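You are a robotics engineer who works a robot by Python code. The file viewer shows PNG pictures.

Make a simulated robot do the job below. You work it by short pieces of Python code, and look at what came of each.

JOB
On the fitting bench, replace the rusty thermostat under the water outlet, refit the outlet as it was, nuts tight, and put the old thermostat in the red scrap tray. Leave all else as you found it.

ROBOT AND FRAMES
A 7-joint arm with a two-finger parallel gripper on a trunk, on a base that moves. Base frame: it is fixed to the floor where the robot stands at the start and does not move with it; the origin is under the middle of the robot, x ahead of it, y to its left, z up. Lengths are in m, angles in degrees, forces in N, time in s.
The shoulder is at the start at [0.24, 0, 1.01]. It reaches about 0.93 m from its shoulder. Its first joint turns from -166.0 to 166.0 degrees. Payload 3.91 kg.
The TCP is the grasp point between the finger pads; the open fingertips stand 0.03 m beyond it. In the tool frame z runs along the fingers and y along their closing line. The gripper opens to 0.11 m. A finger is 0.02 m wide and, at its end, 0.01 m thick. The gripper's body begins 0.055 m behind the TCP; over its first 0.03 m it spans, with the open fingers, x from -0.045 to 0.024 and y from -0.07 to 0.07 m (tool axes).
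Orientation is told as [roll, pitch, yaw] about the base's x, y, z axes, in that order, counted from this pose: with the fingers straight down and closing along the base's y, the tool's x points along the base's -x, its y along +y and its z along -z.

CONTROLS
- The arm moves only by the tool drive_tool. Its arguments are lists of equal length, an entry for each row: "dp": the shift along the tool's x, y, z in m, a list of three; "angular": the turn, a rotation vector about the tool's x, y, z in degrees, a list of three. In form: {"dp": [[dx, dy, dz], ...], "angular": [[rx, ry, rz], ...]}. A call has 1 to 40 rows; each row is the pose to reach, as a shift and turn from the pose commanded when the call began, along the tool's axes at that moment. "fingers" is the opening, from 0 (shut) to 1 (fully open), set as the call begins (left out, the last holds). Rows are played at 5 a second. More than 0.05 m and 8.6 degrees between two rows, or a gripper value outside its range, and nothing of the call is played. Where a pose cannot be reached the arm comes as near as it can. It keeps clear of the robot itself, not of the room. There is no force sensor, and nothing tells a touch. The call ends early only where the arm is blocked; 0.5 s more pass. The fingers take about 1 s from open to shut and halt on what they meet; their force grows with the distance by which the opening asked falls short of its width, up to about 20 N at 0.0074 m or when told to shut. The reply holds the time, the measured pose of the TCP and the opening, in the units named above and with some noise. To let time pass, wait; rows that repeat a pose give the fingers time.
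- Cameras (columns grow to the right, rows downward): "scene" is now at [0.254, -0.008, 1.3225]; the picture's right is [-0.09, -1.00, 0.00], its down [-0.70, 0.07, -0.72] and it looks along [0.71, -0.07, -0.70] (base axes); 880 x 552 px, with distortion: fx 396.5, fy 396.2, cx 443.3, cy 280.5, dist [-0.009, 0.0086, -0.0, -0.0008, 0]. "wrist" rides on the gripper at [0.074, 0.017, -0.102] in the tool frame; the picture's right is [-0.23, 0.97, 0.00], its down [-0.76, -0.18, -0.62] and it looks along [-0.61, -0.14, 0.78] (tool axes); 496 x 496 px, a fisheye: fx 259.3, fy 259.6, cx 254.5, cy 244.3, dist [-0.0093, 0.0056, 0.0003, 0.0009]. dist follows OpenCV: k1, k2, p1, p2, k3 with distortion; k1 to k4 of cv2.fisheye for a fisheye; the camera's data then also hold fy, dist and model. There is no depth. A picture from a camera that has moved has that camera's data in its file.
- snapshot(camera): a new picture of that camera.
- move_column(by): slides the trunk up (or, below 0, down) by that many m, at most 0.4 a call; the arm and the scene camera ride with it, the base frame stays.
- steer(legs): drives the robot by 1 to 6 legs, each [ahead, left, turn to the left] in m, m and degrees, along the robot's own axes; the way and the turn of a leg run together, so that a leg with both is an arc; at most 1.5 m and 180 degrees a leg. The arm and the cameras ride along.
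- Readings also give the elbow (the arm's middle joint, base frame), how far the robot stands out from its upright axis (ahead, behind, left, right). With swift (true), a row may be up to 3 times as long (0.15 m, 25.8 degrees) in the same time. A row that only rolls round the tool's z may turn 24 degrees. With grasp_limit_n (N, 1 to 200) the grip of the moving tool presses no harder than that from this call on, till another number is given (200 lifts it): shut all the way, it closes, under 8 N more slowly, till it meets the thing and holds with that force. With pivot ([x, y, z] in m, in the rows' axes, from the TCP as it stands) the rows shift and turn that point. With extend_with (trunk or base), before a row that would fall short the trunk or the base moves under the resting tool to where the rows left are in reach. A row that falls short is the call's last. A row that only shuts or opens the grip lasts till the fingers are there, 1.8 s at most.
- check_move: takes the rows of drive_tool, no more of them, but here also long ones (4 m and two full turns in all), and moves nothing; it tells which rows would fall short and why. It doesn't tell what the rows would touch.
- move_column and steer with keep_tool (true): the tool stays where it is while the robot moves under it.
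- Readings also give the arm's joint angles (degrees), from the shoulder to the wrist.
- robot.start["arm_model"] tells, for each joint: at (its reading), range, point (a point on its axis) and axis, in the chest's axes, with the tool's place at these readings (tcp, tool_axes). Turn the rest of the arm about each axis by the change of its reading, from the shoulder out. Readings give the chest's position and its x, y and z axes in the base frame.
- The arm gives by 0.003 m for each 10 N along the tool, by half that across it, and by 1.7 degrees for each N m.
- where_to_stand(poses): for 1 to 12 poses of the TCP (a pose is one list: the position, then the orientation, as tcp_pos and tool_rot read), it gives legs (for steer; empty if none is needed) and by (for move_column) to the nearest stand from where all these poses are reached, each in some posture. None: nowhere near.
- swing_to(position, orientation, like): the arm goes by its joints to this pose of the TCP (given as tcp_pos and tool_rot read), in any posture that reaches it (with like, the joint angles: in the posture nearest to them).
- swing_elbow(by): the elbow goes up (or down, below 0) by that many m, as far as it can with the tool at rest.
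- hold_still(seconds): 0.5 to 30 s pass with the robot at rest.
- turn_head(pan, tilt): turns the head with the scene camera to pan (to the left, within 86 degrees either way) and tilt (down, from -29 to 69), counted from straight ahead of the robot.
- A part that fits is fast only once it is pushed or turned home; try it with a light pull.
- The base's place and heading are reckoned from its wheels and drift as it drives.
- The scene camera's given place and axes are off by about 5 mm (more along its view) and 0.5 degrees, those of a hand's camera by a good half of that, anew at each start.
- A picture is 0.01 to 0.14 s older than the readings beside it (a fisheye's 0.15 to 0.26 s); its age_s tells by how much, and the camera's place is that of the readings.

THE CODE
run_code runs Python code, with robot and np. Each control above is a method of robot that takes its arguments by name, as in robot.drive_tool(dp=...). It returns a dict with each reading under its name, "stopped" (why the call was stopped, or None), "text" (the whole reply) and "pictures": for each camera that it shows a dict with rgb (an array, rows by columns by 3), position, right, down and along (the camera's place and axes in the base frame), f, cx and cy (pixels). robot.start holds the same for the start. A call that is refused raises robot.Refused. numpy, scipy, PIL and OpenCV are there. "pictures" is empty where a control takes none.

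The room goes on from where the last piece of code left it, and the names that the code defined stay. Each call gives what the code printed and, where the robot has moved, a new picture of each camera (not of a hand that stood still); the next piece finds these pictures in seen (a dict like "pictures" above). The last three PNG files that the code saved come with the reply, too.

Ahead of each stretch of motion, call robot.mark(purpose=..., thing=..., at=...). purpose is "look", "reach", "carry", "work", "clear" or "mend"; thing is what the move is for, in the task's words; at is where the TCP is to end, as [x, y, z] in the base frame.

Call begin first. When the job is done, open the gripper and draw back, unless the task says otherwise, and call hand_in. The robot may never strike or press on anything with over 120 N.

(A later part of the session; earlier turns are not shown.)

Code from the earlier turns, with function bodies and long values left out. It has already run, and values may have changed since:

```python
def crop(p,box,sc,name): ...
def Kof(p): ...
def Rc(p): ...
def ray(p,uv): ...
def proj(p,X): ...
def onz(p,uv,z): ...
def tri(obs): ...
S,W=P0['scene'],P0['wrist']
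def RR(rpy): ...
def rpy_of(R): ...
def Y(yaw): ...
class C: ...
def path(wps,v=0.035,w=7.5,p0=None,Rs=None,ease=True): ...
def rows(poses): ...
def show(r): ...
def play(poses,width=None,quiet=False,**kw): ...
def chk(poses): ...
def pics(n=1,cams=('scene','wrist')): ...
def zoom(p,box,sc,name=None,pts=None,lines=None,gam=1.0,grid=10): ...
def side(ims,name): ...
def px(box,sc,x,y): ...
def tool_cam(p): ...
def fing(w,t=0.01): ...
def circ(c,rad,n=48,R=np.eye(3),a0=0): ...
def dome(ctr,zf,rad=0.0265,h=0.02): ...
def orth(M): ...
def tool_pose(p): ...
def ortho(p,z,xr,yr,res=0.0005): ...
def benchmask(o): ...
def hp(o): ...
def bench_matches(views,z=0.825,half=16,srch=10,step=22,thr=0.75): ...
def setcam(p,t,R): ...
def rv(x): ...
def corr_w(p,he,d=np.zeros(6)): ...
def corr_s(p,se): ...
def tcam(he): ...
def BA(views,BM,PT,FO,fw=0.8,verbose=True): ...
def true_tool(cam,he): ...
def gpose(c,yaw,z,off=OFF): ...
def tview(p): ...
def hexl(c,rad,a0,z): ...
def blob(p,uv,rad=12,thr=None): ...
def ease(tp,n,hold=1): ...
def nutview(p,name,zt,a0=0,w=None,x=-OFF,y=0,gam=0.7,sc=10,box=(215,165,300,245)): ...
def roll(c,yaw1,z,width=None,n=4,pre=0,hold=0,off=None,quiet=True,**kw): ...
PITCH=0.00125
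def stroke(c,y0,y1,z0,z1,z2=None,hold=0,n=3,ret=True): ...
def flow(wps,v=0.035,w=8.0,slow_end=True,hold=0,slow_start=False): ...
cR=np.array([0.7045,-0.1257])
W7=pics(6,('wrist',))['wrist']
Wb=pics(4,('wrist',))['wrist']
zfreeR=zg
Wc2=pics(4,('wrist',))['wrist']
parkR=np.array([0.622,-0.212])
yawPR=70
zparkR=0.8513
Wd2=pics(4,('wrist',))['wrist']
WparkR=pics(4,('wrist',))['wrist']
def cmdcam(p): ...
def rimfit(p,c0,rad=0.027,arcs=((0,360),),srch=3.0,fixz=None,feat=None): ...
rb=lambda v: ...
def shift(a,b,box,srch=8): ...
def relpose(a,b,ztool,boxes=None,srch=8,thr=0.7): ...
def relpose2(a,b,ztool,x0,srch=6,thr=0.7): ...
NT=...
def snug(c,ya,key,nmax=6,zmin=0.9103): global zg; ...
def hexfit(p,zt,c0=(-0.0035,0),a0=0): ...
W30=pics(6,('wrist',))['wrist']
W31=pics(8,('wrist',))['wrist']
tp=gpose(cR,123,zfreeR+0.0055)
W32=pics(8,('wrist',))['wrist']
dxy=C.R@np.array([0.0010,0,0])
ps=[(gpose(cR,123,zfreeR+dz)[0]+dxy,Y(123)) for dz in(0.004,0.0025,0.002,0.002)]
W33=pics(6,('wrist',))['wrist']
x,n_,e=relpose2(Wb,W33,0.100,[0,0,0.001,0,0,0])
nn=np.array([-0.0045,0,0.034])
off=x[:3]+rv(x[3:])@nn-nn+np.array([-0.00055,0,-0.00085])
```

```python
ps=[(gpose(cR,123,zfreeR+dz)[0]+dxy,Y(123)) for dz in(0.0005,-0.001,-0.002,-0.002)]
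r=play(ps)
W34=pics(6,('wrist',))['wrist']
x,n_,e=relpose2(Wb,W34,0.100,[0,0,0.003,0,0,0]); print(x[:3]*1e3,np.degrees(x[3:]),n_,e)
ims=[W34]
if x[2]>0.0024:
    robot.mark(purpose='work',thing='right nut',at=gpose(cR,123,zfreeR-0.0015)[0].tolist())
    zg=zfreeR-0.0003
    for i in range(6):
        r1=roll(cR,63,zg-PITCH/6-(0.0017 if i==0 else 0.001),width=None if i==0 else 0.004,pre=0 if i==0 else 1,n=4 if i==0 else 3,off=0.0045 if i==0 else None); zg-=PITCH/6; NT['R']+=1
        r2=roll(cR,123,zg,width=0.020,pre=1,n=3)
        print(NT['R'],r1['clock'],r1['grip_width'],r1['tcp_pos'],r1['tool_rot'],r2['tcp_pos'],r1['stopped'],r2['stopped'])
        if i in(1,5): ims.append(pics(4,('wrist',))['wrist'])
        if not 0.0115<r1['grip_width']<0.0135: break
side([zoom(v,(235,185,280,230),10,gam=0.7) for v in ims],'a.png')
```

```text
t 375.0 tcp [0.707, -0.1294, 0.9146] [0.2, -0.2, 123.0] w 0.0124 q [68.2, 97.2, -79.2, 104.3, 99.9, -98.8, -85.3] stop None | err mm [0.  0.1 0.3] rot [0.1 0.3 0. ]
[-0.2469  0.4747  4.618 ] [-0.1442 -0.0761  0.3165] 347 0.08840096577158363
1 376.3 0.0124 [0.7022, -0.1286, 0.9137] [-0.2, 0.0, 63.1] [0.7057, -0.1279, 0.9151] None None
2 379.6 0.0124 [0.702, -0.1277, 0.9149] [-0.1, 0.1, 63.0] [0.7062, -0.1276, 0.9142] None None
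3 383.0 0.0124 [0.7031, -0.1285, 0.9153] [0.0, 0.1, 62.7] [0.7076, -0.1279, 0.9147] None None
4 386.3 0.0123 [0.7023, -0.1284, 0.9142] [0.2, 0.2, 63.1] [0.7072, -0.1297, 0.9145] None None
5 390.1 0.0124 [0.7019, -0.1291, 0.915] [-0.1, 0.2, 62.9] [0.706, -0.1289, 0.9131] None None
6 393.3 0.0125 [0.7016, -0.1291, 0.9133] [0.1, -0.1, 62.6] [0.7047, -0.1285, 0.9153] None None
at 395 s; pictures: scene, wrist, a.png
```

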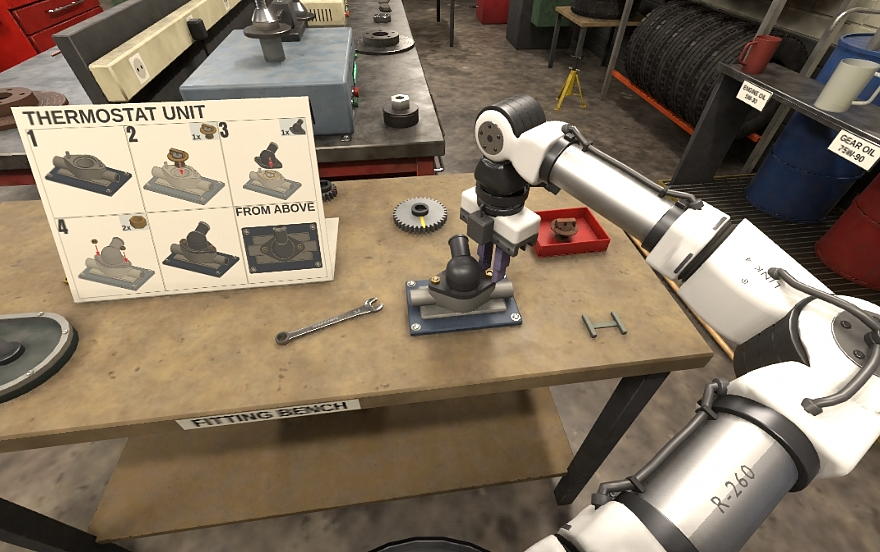

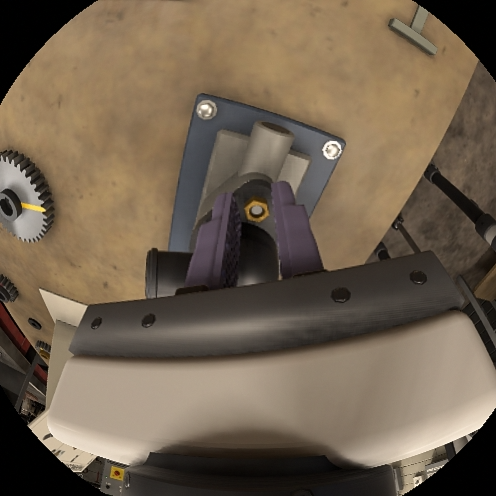

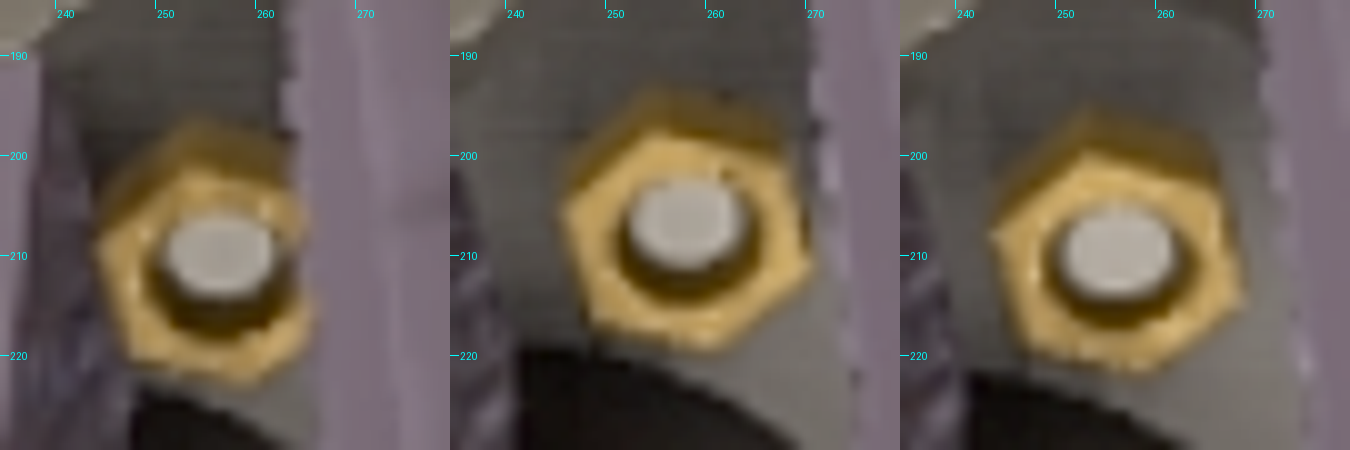

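```python
robot.mark(purpose='work',thing='right nut',at=gpose(cR,63,0.9105)[0].tolist())
ims=[]; ok=True
for i in range(16):
    dz=PITCH/6+0.00001
    r1=roll(cR,63,zg-dz,width=0.004,pre=1,n=3); zg-=dz; NT['R']+=1
    if not 0.0115<r1['grip_width']<0.0130 or r1['stopped']: show(r1); ok=False; break
    r2=roll(cR,123,zg,width=0.020,pre=1,n=3)
    print(NT['R'],r1['clock'],r1['grip_width'],r1['tcp_pos'],r1['tool_rot'],r2['tcp_pos'],r1['stopped'],r2['stopped'])
    if i in(5,10,15): ims.append(pics(4,('wrist',))['wrist'])
print(zg)
side([zoom(v,(235,185,280,230),10,gam=0.7) for v in ims],'a.png')
if ok:
    ims=snug(cR,123,'R',nmax=4,zmin=0.9104)
    side([zoom(v,(235,185,280,230),10,gam=0.6) for v in ims[-3:]],'b.png')
```

```text
7 396.8 0.0125 [0.7023, -0.1292, 0.914] [0.2, 0.1, 62.9] [0.7063, -0.1293, 0.9129] None None
8 400.6 0.0125 [0.7025, -0.1296, 0.9144] [0.2, 0.1, 62.8] [0.7065, -0.1294, 0.9135] None None
9 404.2 0.0124 [0.7022, -0.1301, 0.9136] [0.1, 0.1, 62.8] [0.7074, -0.129, 0.9148] None None
10 407.4 0.0125 [0.7024, -0.1294, 0.9141] [0.4, 0.2, 62.7] [0.7061, -0.1273, 0.9123] None None
11 410.8 0.0124 [0.7034, -0.1284, 0.9128] [0.0, 0.1, 63.0] [0.7061, -0.1286, 0.9147] None None
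12 414.0 0.0125 [0.7033, -0.1294, 0.9134] [0.1, 0.3, 63.0] [0.7056, -0.1292, 0.9128] None None
13 417.4 0.0125 [0.7027, -0.1297, 0.9147] [0.1, -0.2, 63.1] [0.7062, -0.1283, 0.9121] None None
14 420.8 0.0123 [0.7031, -0.1284, 0.9123] [-0.1, 0.2, 62.7] [0.7065, -0.1281, 0.9128] None None
15 424.1 0.0126 [0.7028, -0.1283, 0.9123] [0.2, -0.1, 62.9] [0.7057, -0.1281, 0.9126] None None
16 427.7 0.0124 [0.7028, -0.128, 0.9128] [0.0, 0.1, 63.3] [0.7063, -0.1285, 0.9124] None None
17 430.9 0.0122 [0.7021, -0.1292, 0.9126] [0.2, 0.1, 62.8] [0.7059, -0.129, 0.9107] None None
18 434.3 0.0122 [0.7028, -0.1296, 0.9108] [0.0, 0.2, 62.9] [0.7069, -0.1291, 0.9119] None None
19 437.6 0.0125 [0.7027, -0.1283, 0.912] [0.1, 0.3, 62.8] [0.7064, -0.1292, 0.9119] None None
20 441.1 0.0125 [0.7028, -0.1293, 0.9113] [0.1, 0.2, 63.1] [0.7075, -0.1286, 0.9126] None None
21 444.4 0.0125 [0.7028, -0.1295, 0.9112] [-0.1, 0.1, 62.9] [0.7053, -0.129, 0.9113] None None
22 447.7 0.0126 [0.7022, -0.129, 0.9101] [-0.2, 0.1, 62.8] [0.7072, -0.1281, 0.9122] None None
0.9112983333333343
R 22 half 0.0122 [0.3, 0.0, 93.2] [0.7048, -0.13, 0.9109] None
R 23 full 0.0122 [0.1, 0.4, 63.1] [0.7026, -0.1294, 0.9095] None
R 23 half 0.0125 [-0.1, 0.0, 92.9] [0.7044, -0.1286, 0.9097] None
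R 24 full 0.0125 [-0.1, 0.0, 63.1] [0.702, -0.1267, 0.9104] None
R 24 half 0.014 [0.1, 0.1, 92.9] [0.7045, -0.1284, 0.9103] None
at 459 s; pictures: scene, wrist, a.png, b.png
```

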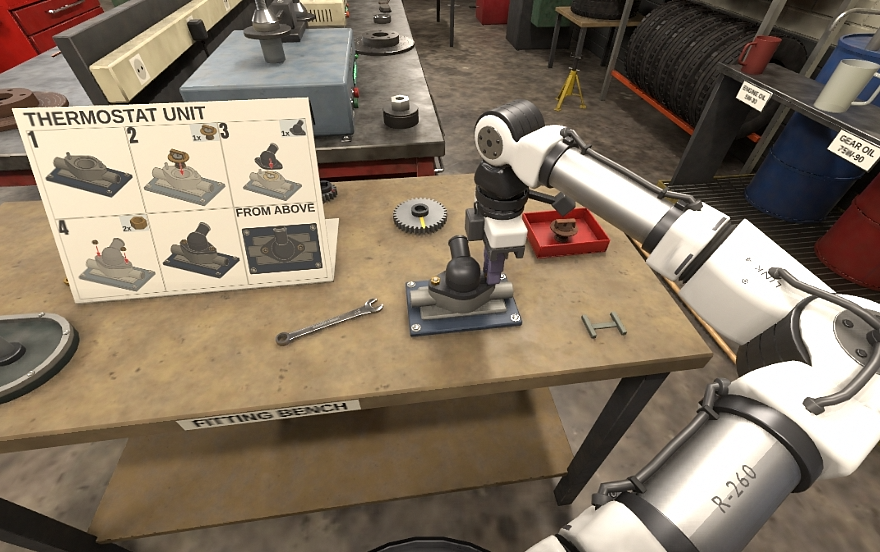

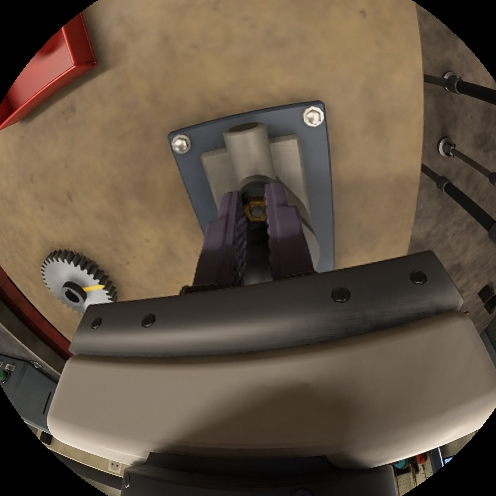

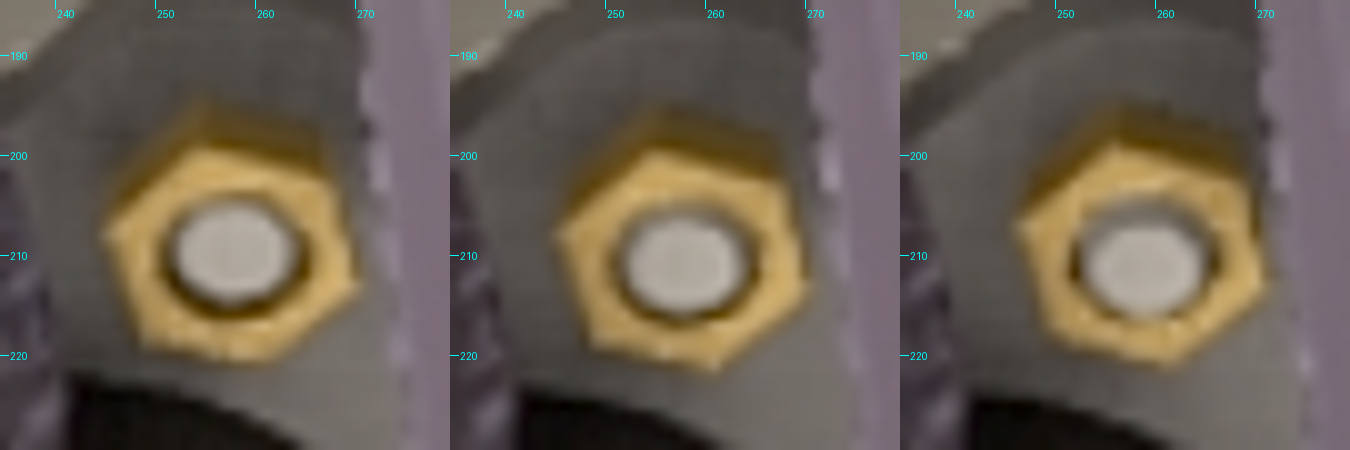

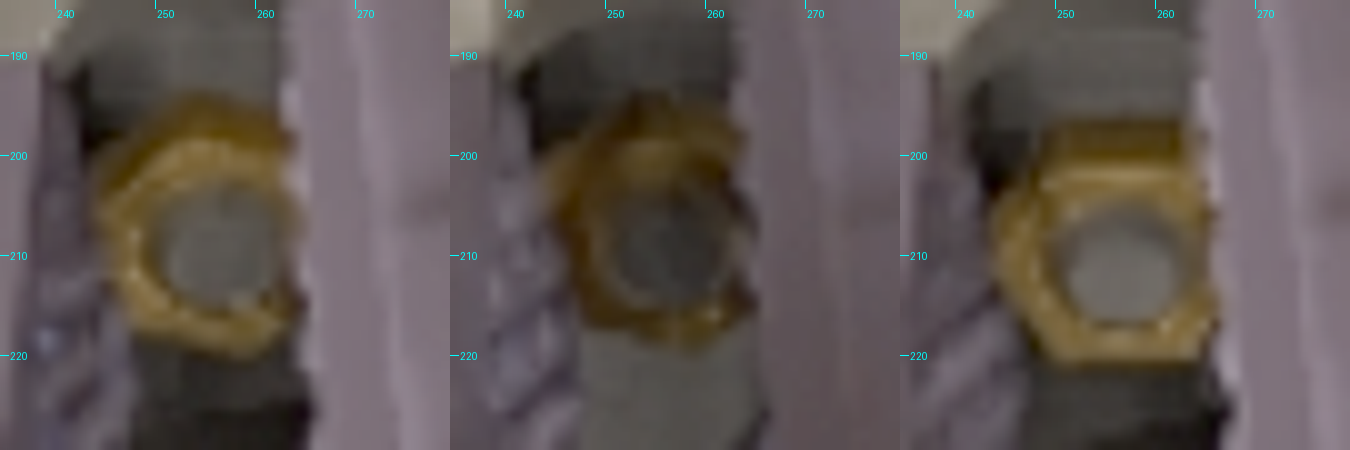

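```python
endp=np.array([0.60,-0.20,1.03])
robot.mark(purpose='clear',thing='right nut',at=endp.tolist())
r=play([(C.p,C.R)],width=0.022)
WR=pics(10,('wrist',))['wrist']
for nm,v,zt in(('start',W7,0.0265),('now',WR,0.027)): print(nm,hexfit(v,zt))
r=play(flow([(C.p+[0,-0.002,0.03],93),(C.p+[-0.01,-0.01,0.06],93)],v=0.025,slow_start=True,slow_end=False),quiet=True)
r=play(flow([(endp,85)],v=0.035,hold=1),width=0.11)
VF=pics(10)
side([zoom(v,(400,225,530,340),6,gam=0.8) for v in (S,VF['scene'])],'a.png')
side([zoom(v,(230,170,285,235),12,gam=0.55) for v in (W7,WR)],'b.png')
zoom(VF['wrist'],(130,130,400,300),5,'c.png',gam=0.7)
```

```text
t 459.9 tcp [0.7062, -0.1297, 0.9109] [0.2, 0.2, 92.8] w 0.0217 q [68.5, 97.2, -80.1, 104.9, 99.6, -97.9, -55.1] stop None | err mm [ 1.5 -0.5  0.5] rot [-0.2  0.2 -0.2]
start (array([-3.5767,  0.006 , 61.6929,  7.6404]), np.float64(1.3071296722974637))
now (array([-4.2064,  0.9625, 41.1648,  7.6671]), np.float64(-8.164841047310688))
t 462.6 tcp [0.6002, -0.2001, 1.0294] [-0.1, 0.1, 85.1] w 0.1098 q [88.1, 107.1, -66.5, 110.4, 114.8, -104.7, -56.2] stop None | err mm [ 0.2 -0.1 -0.6] rot [-0.1 -0.1  0.1]
at 463 s; pictures: scene, wrist, a.png, b.png, c.png
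```

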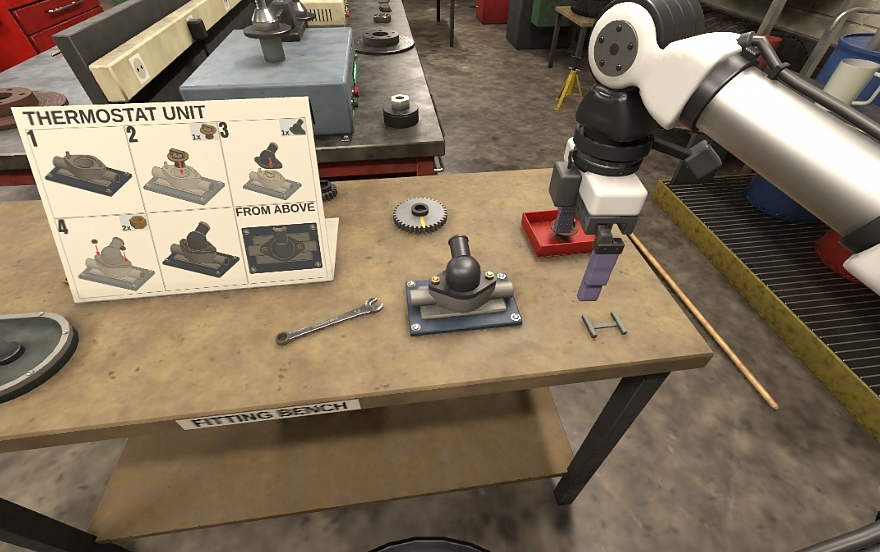

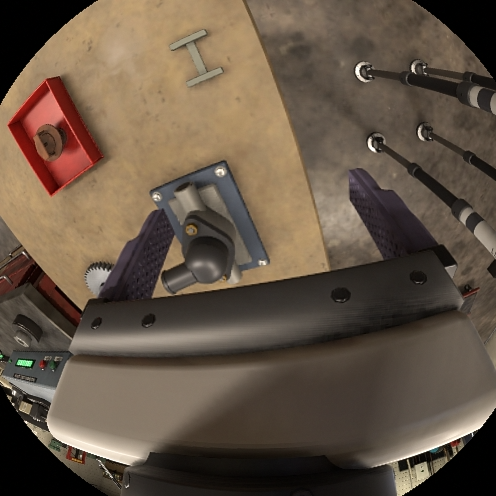

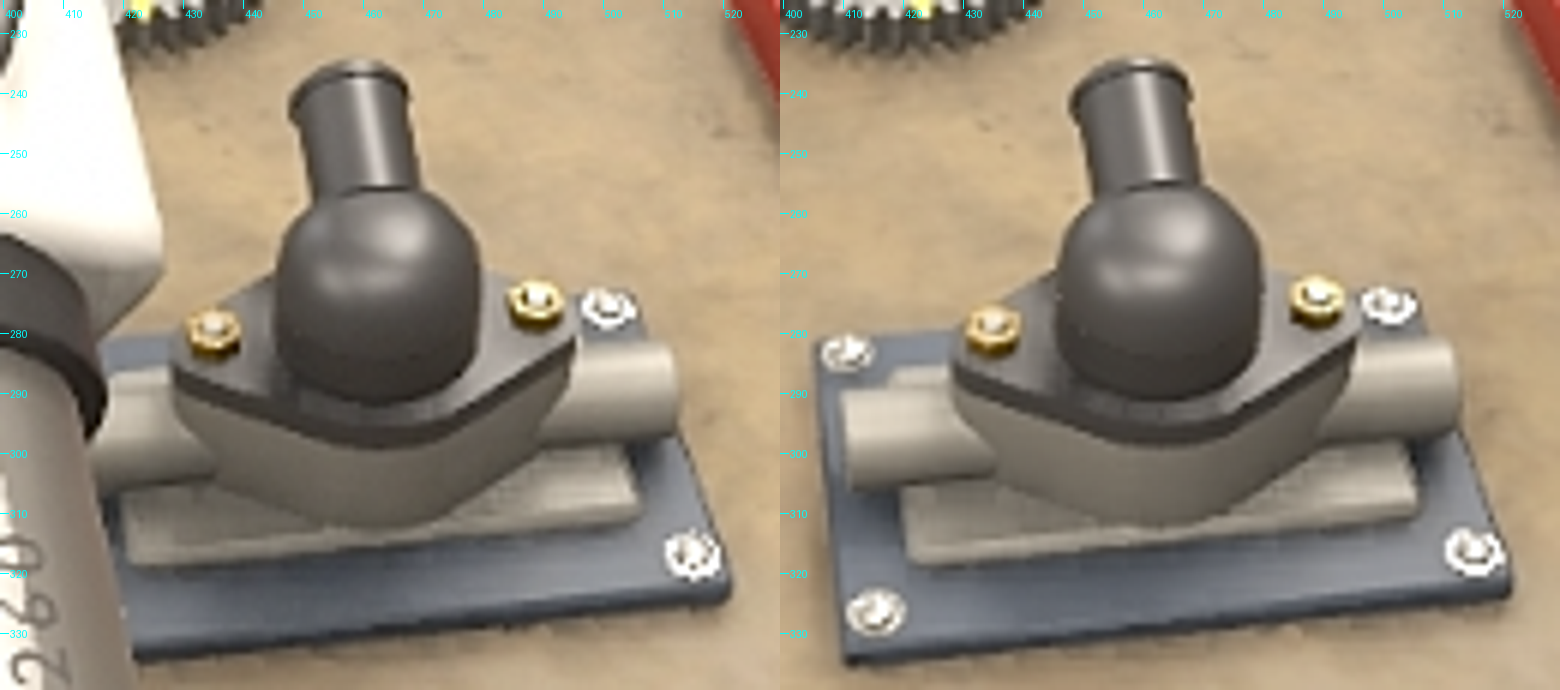

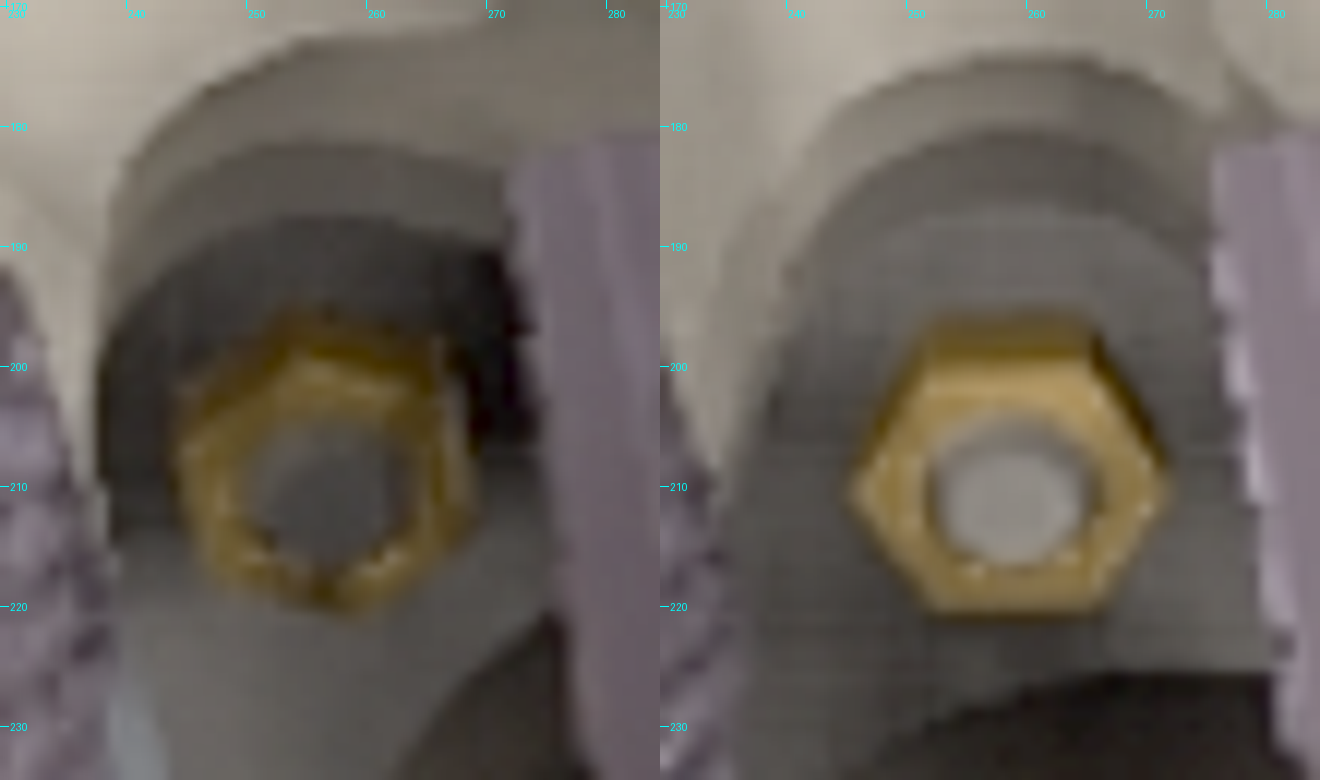

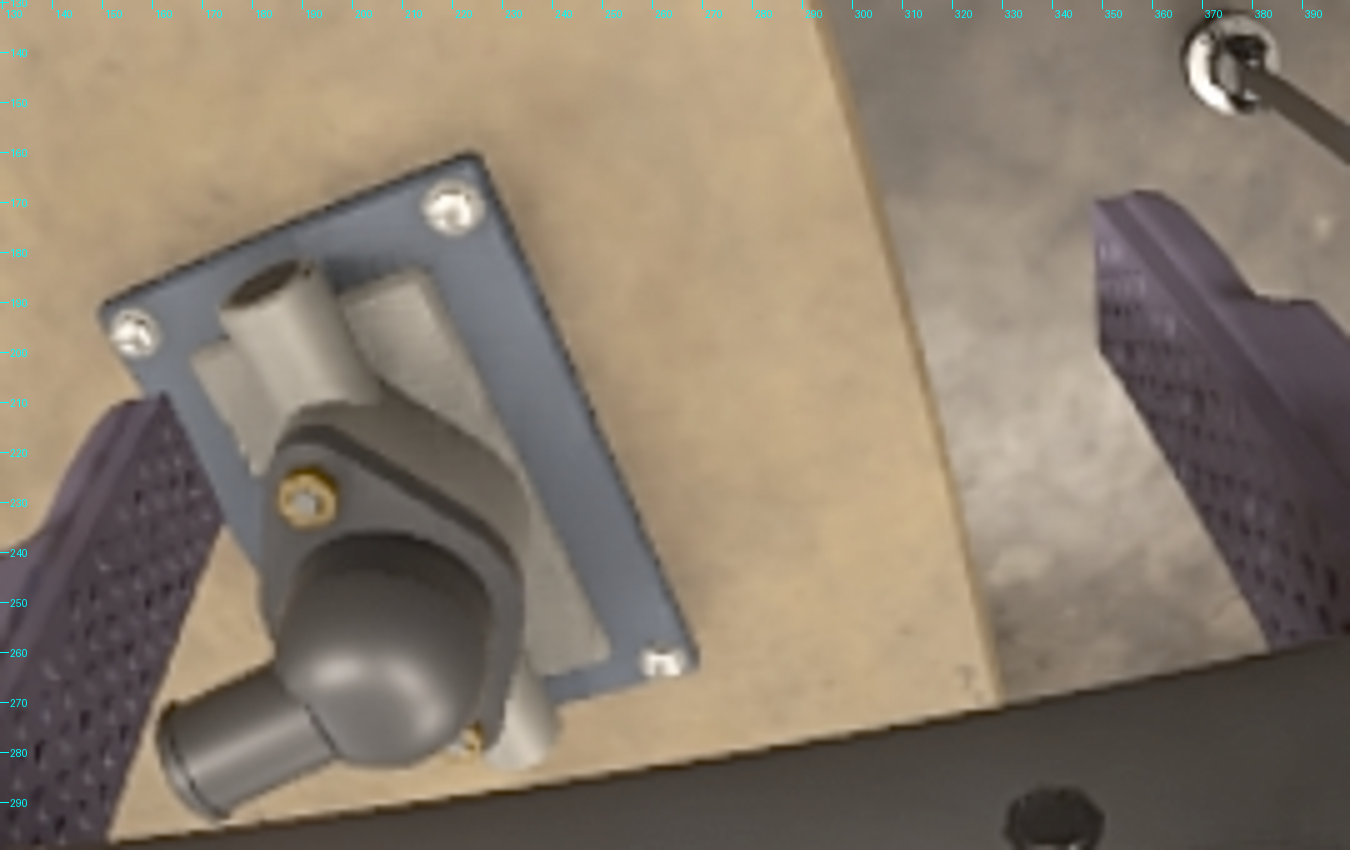

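Request:
hand_in()

```text
Handed in.
```

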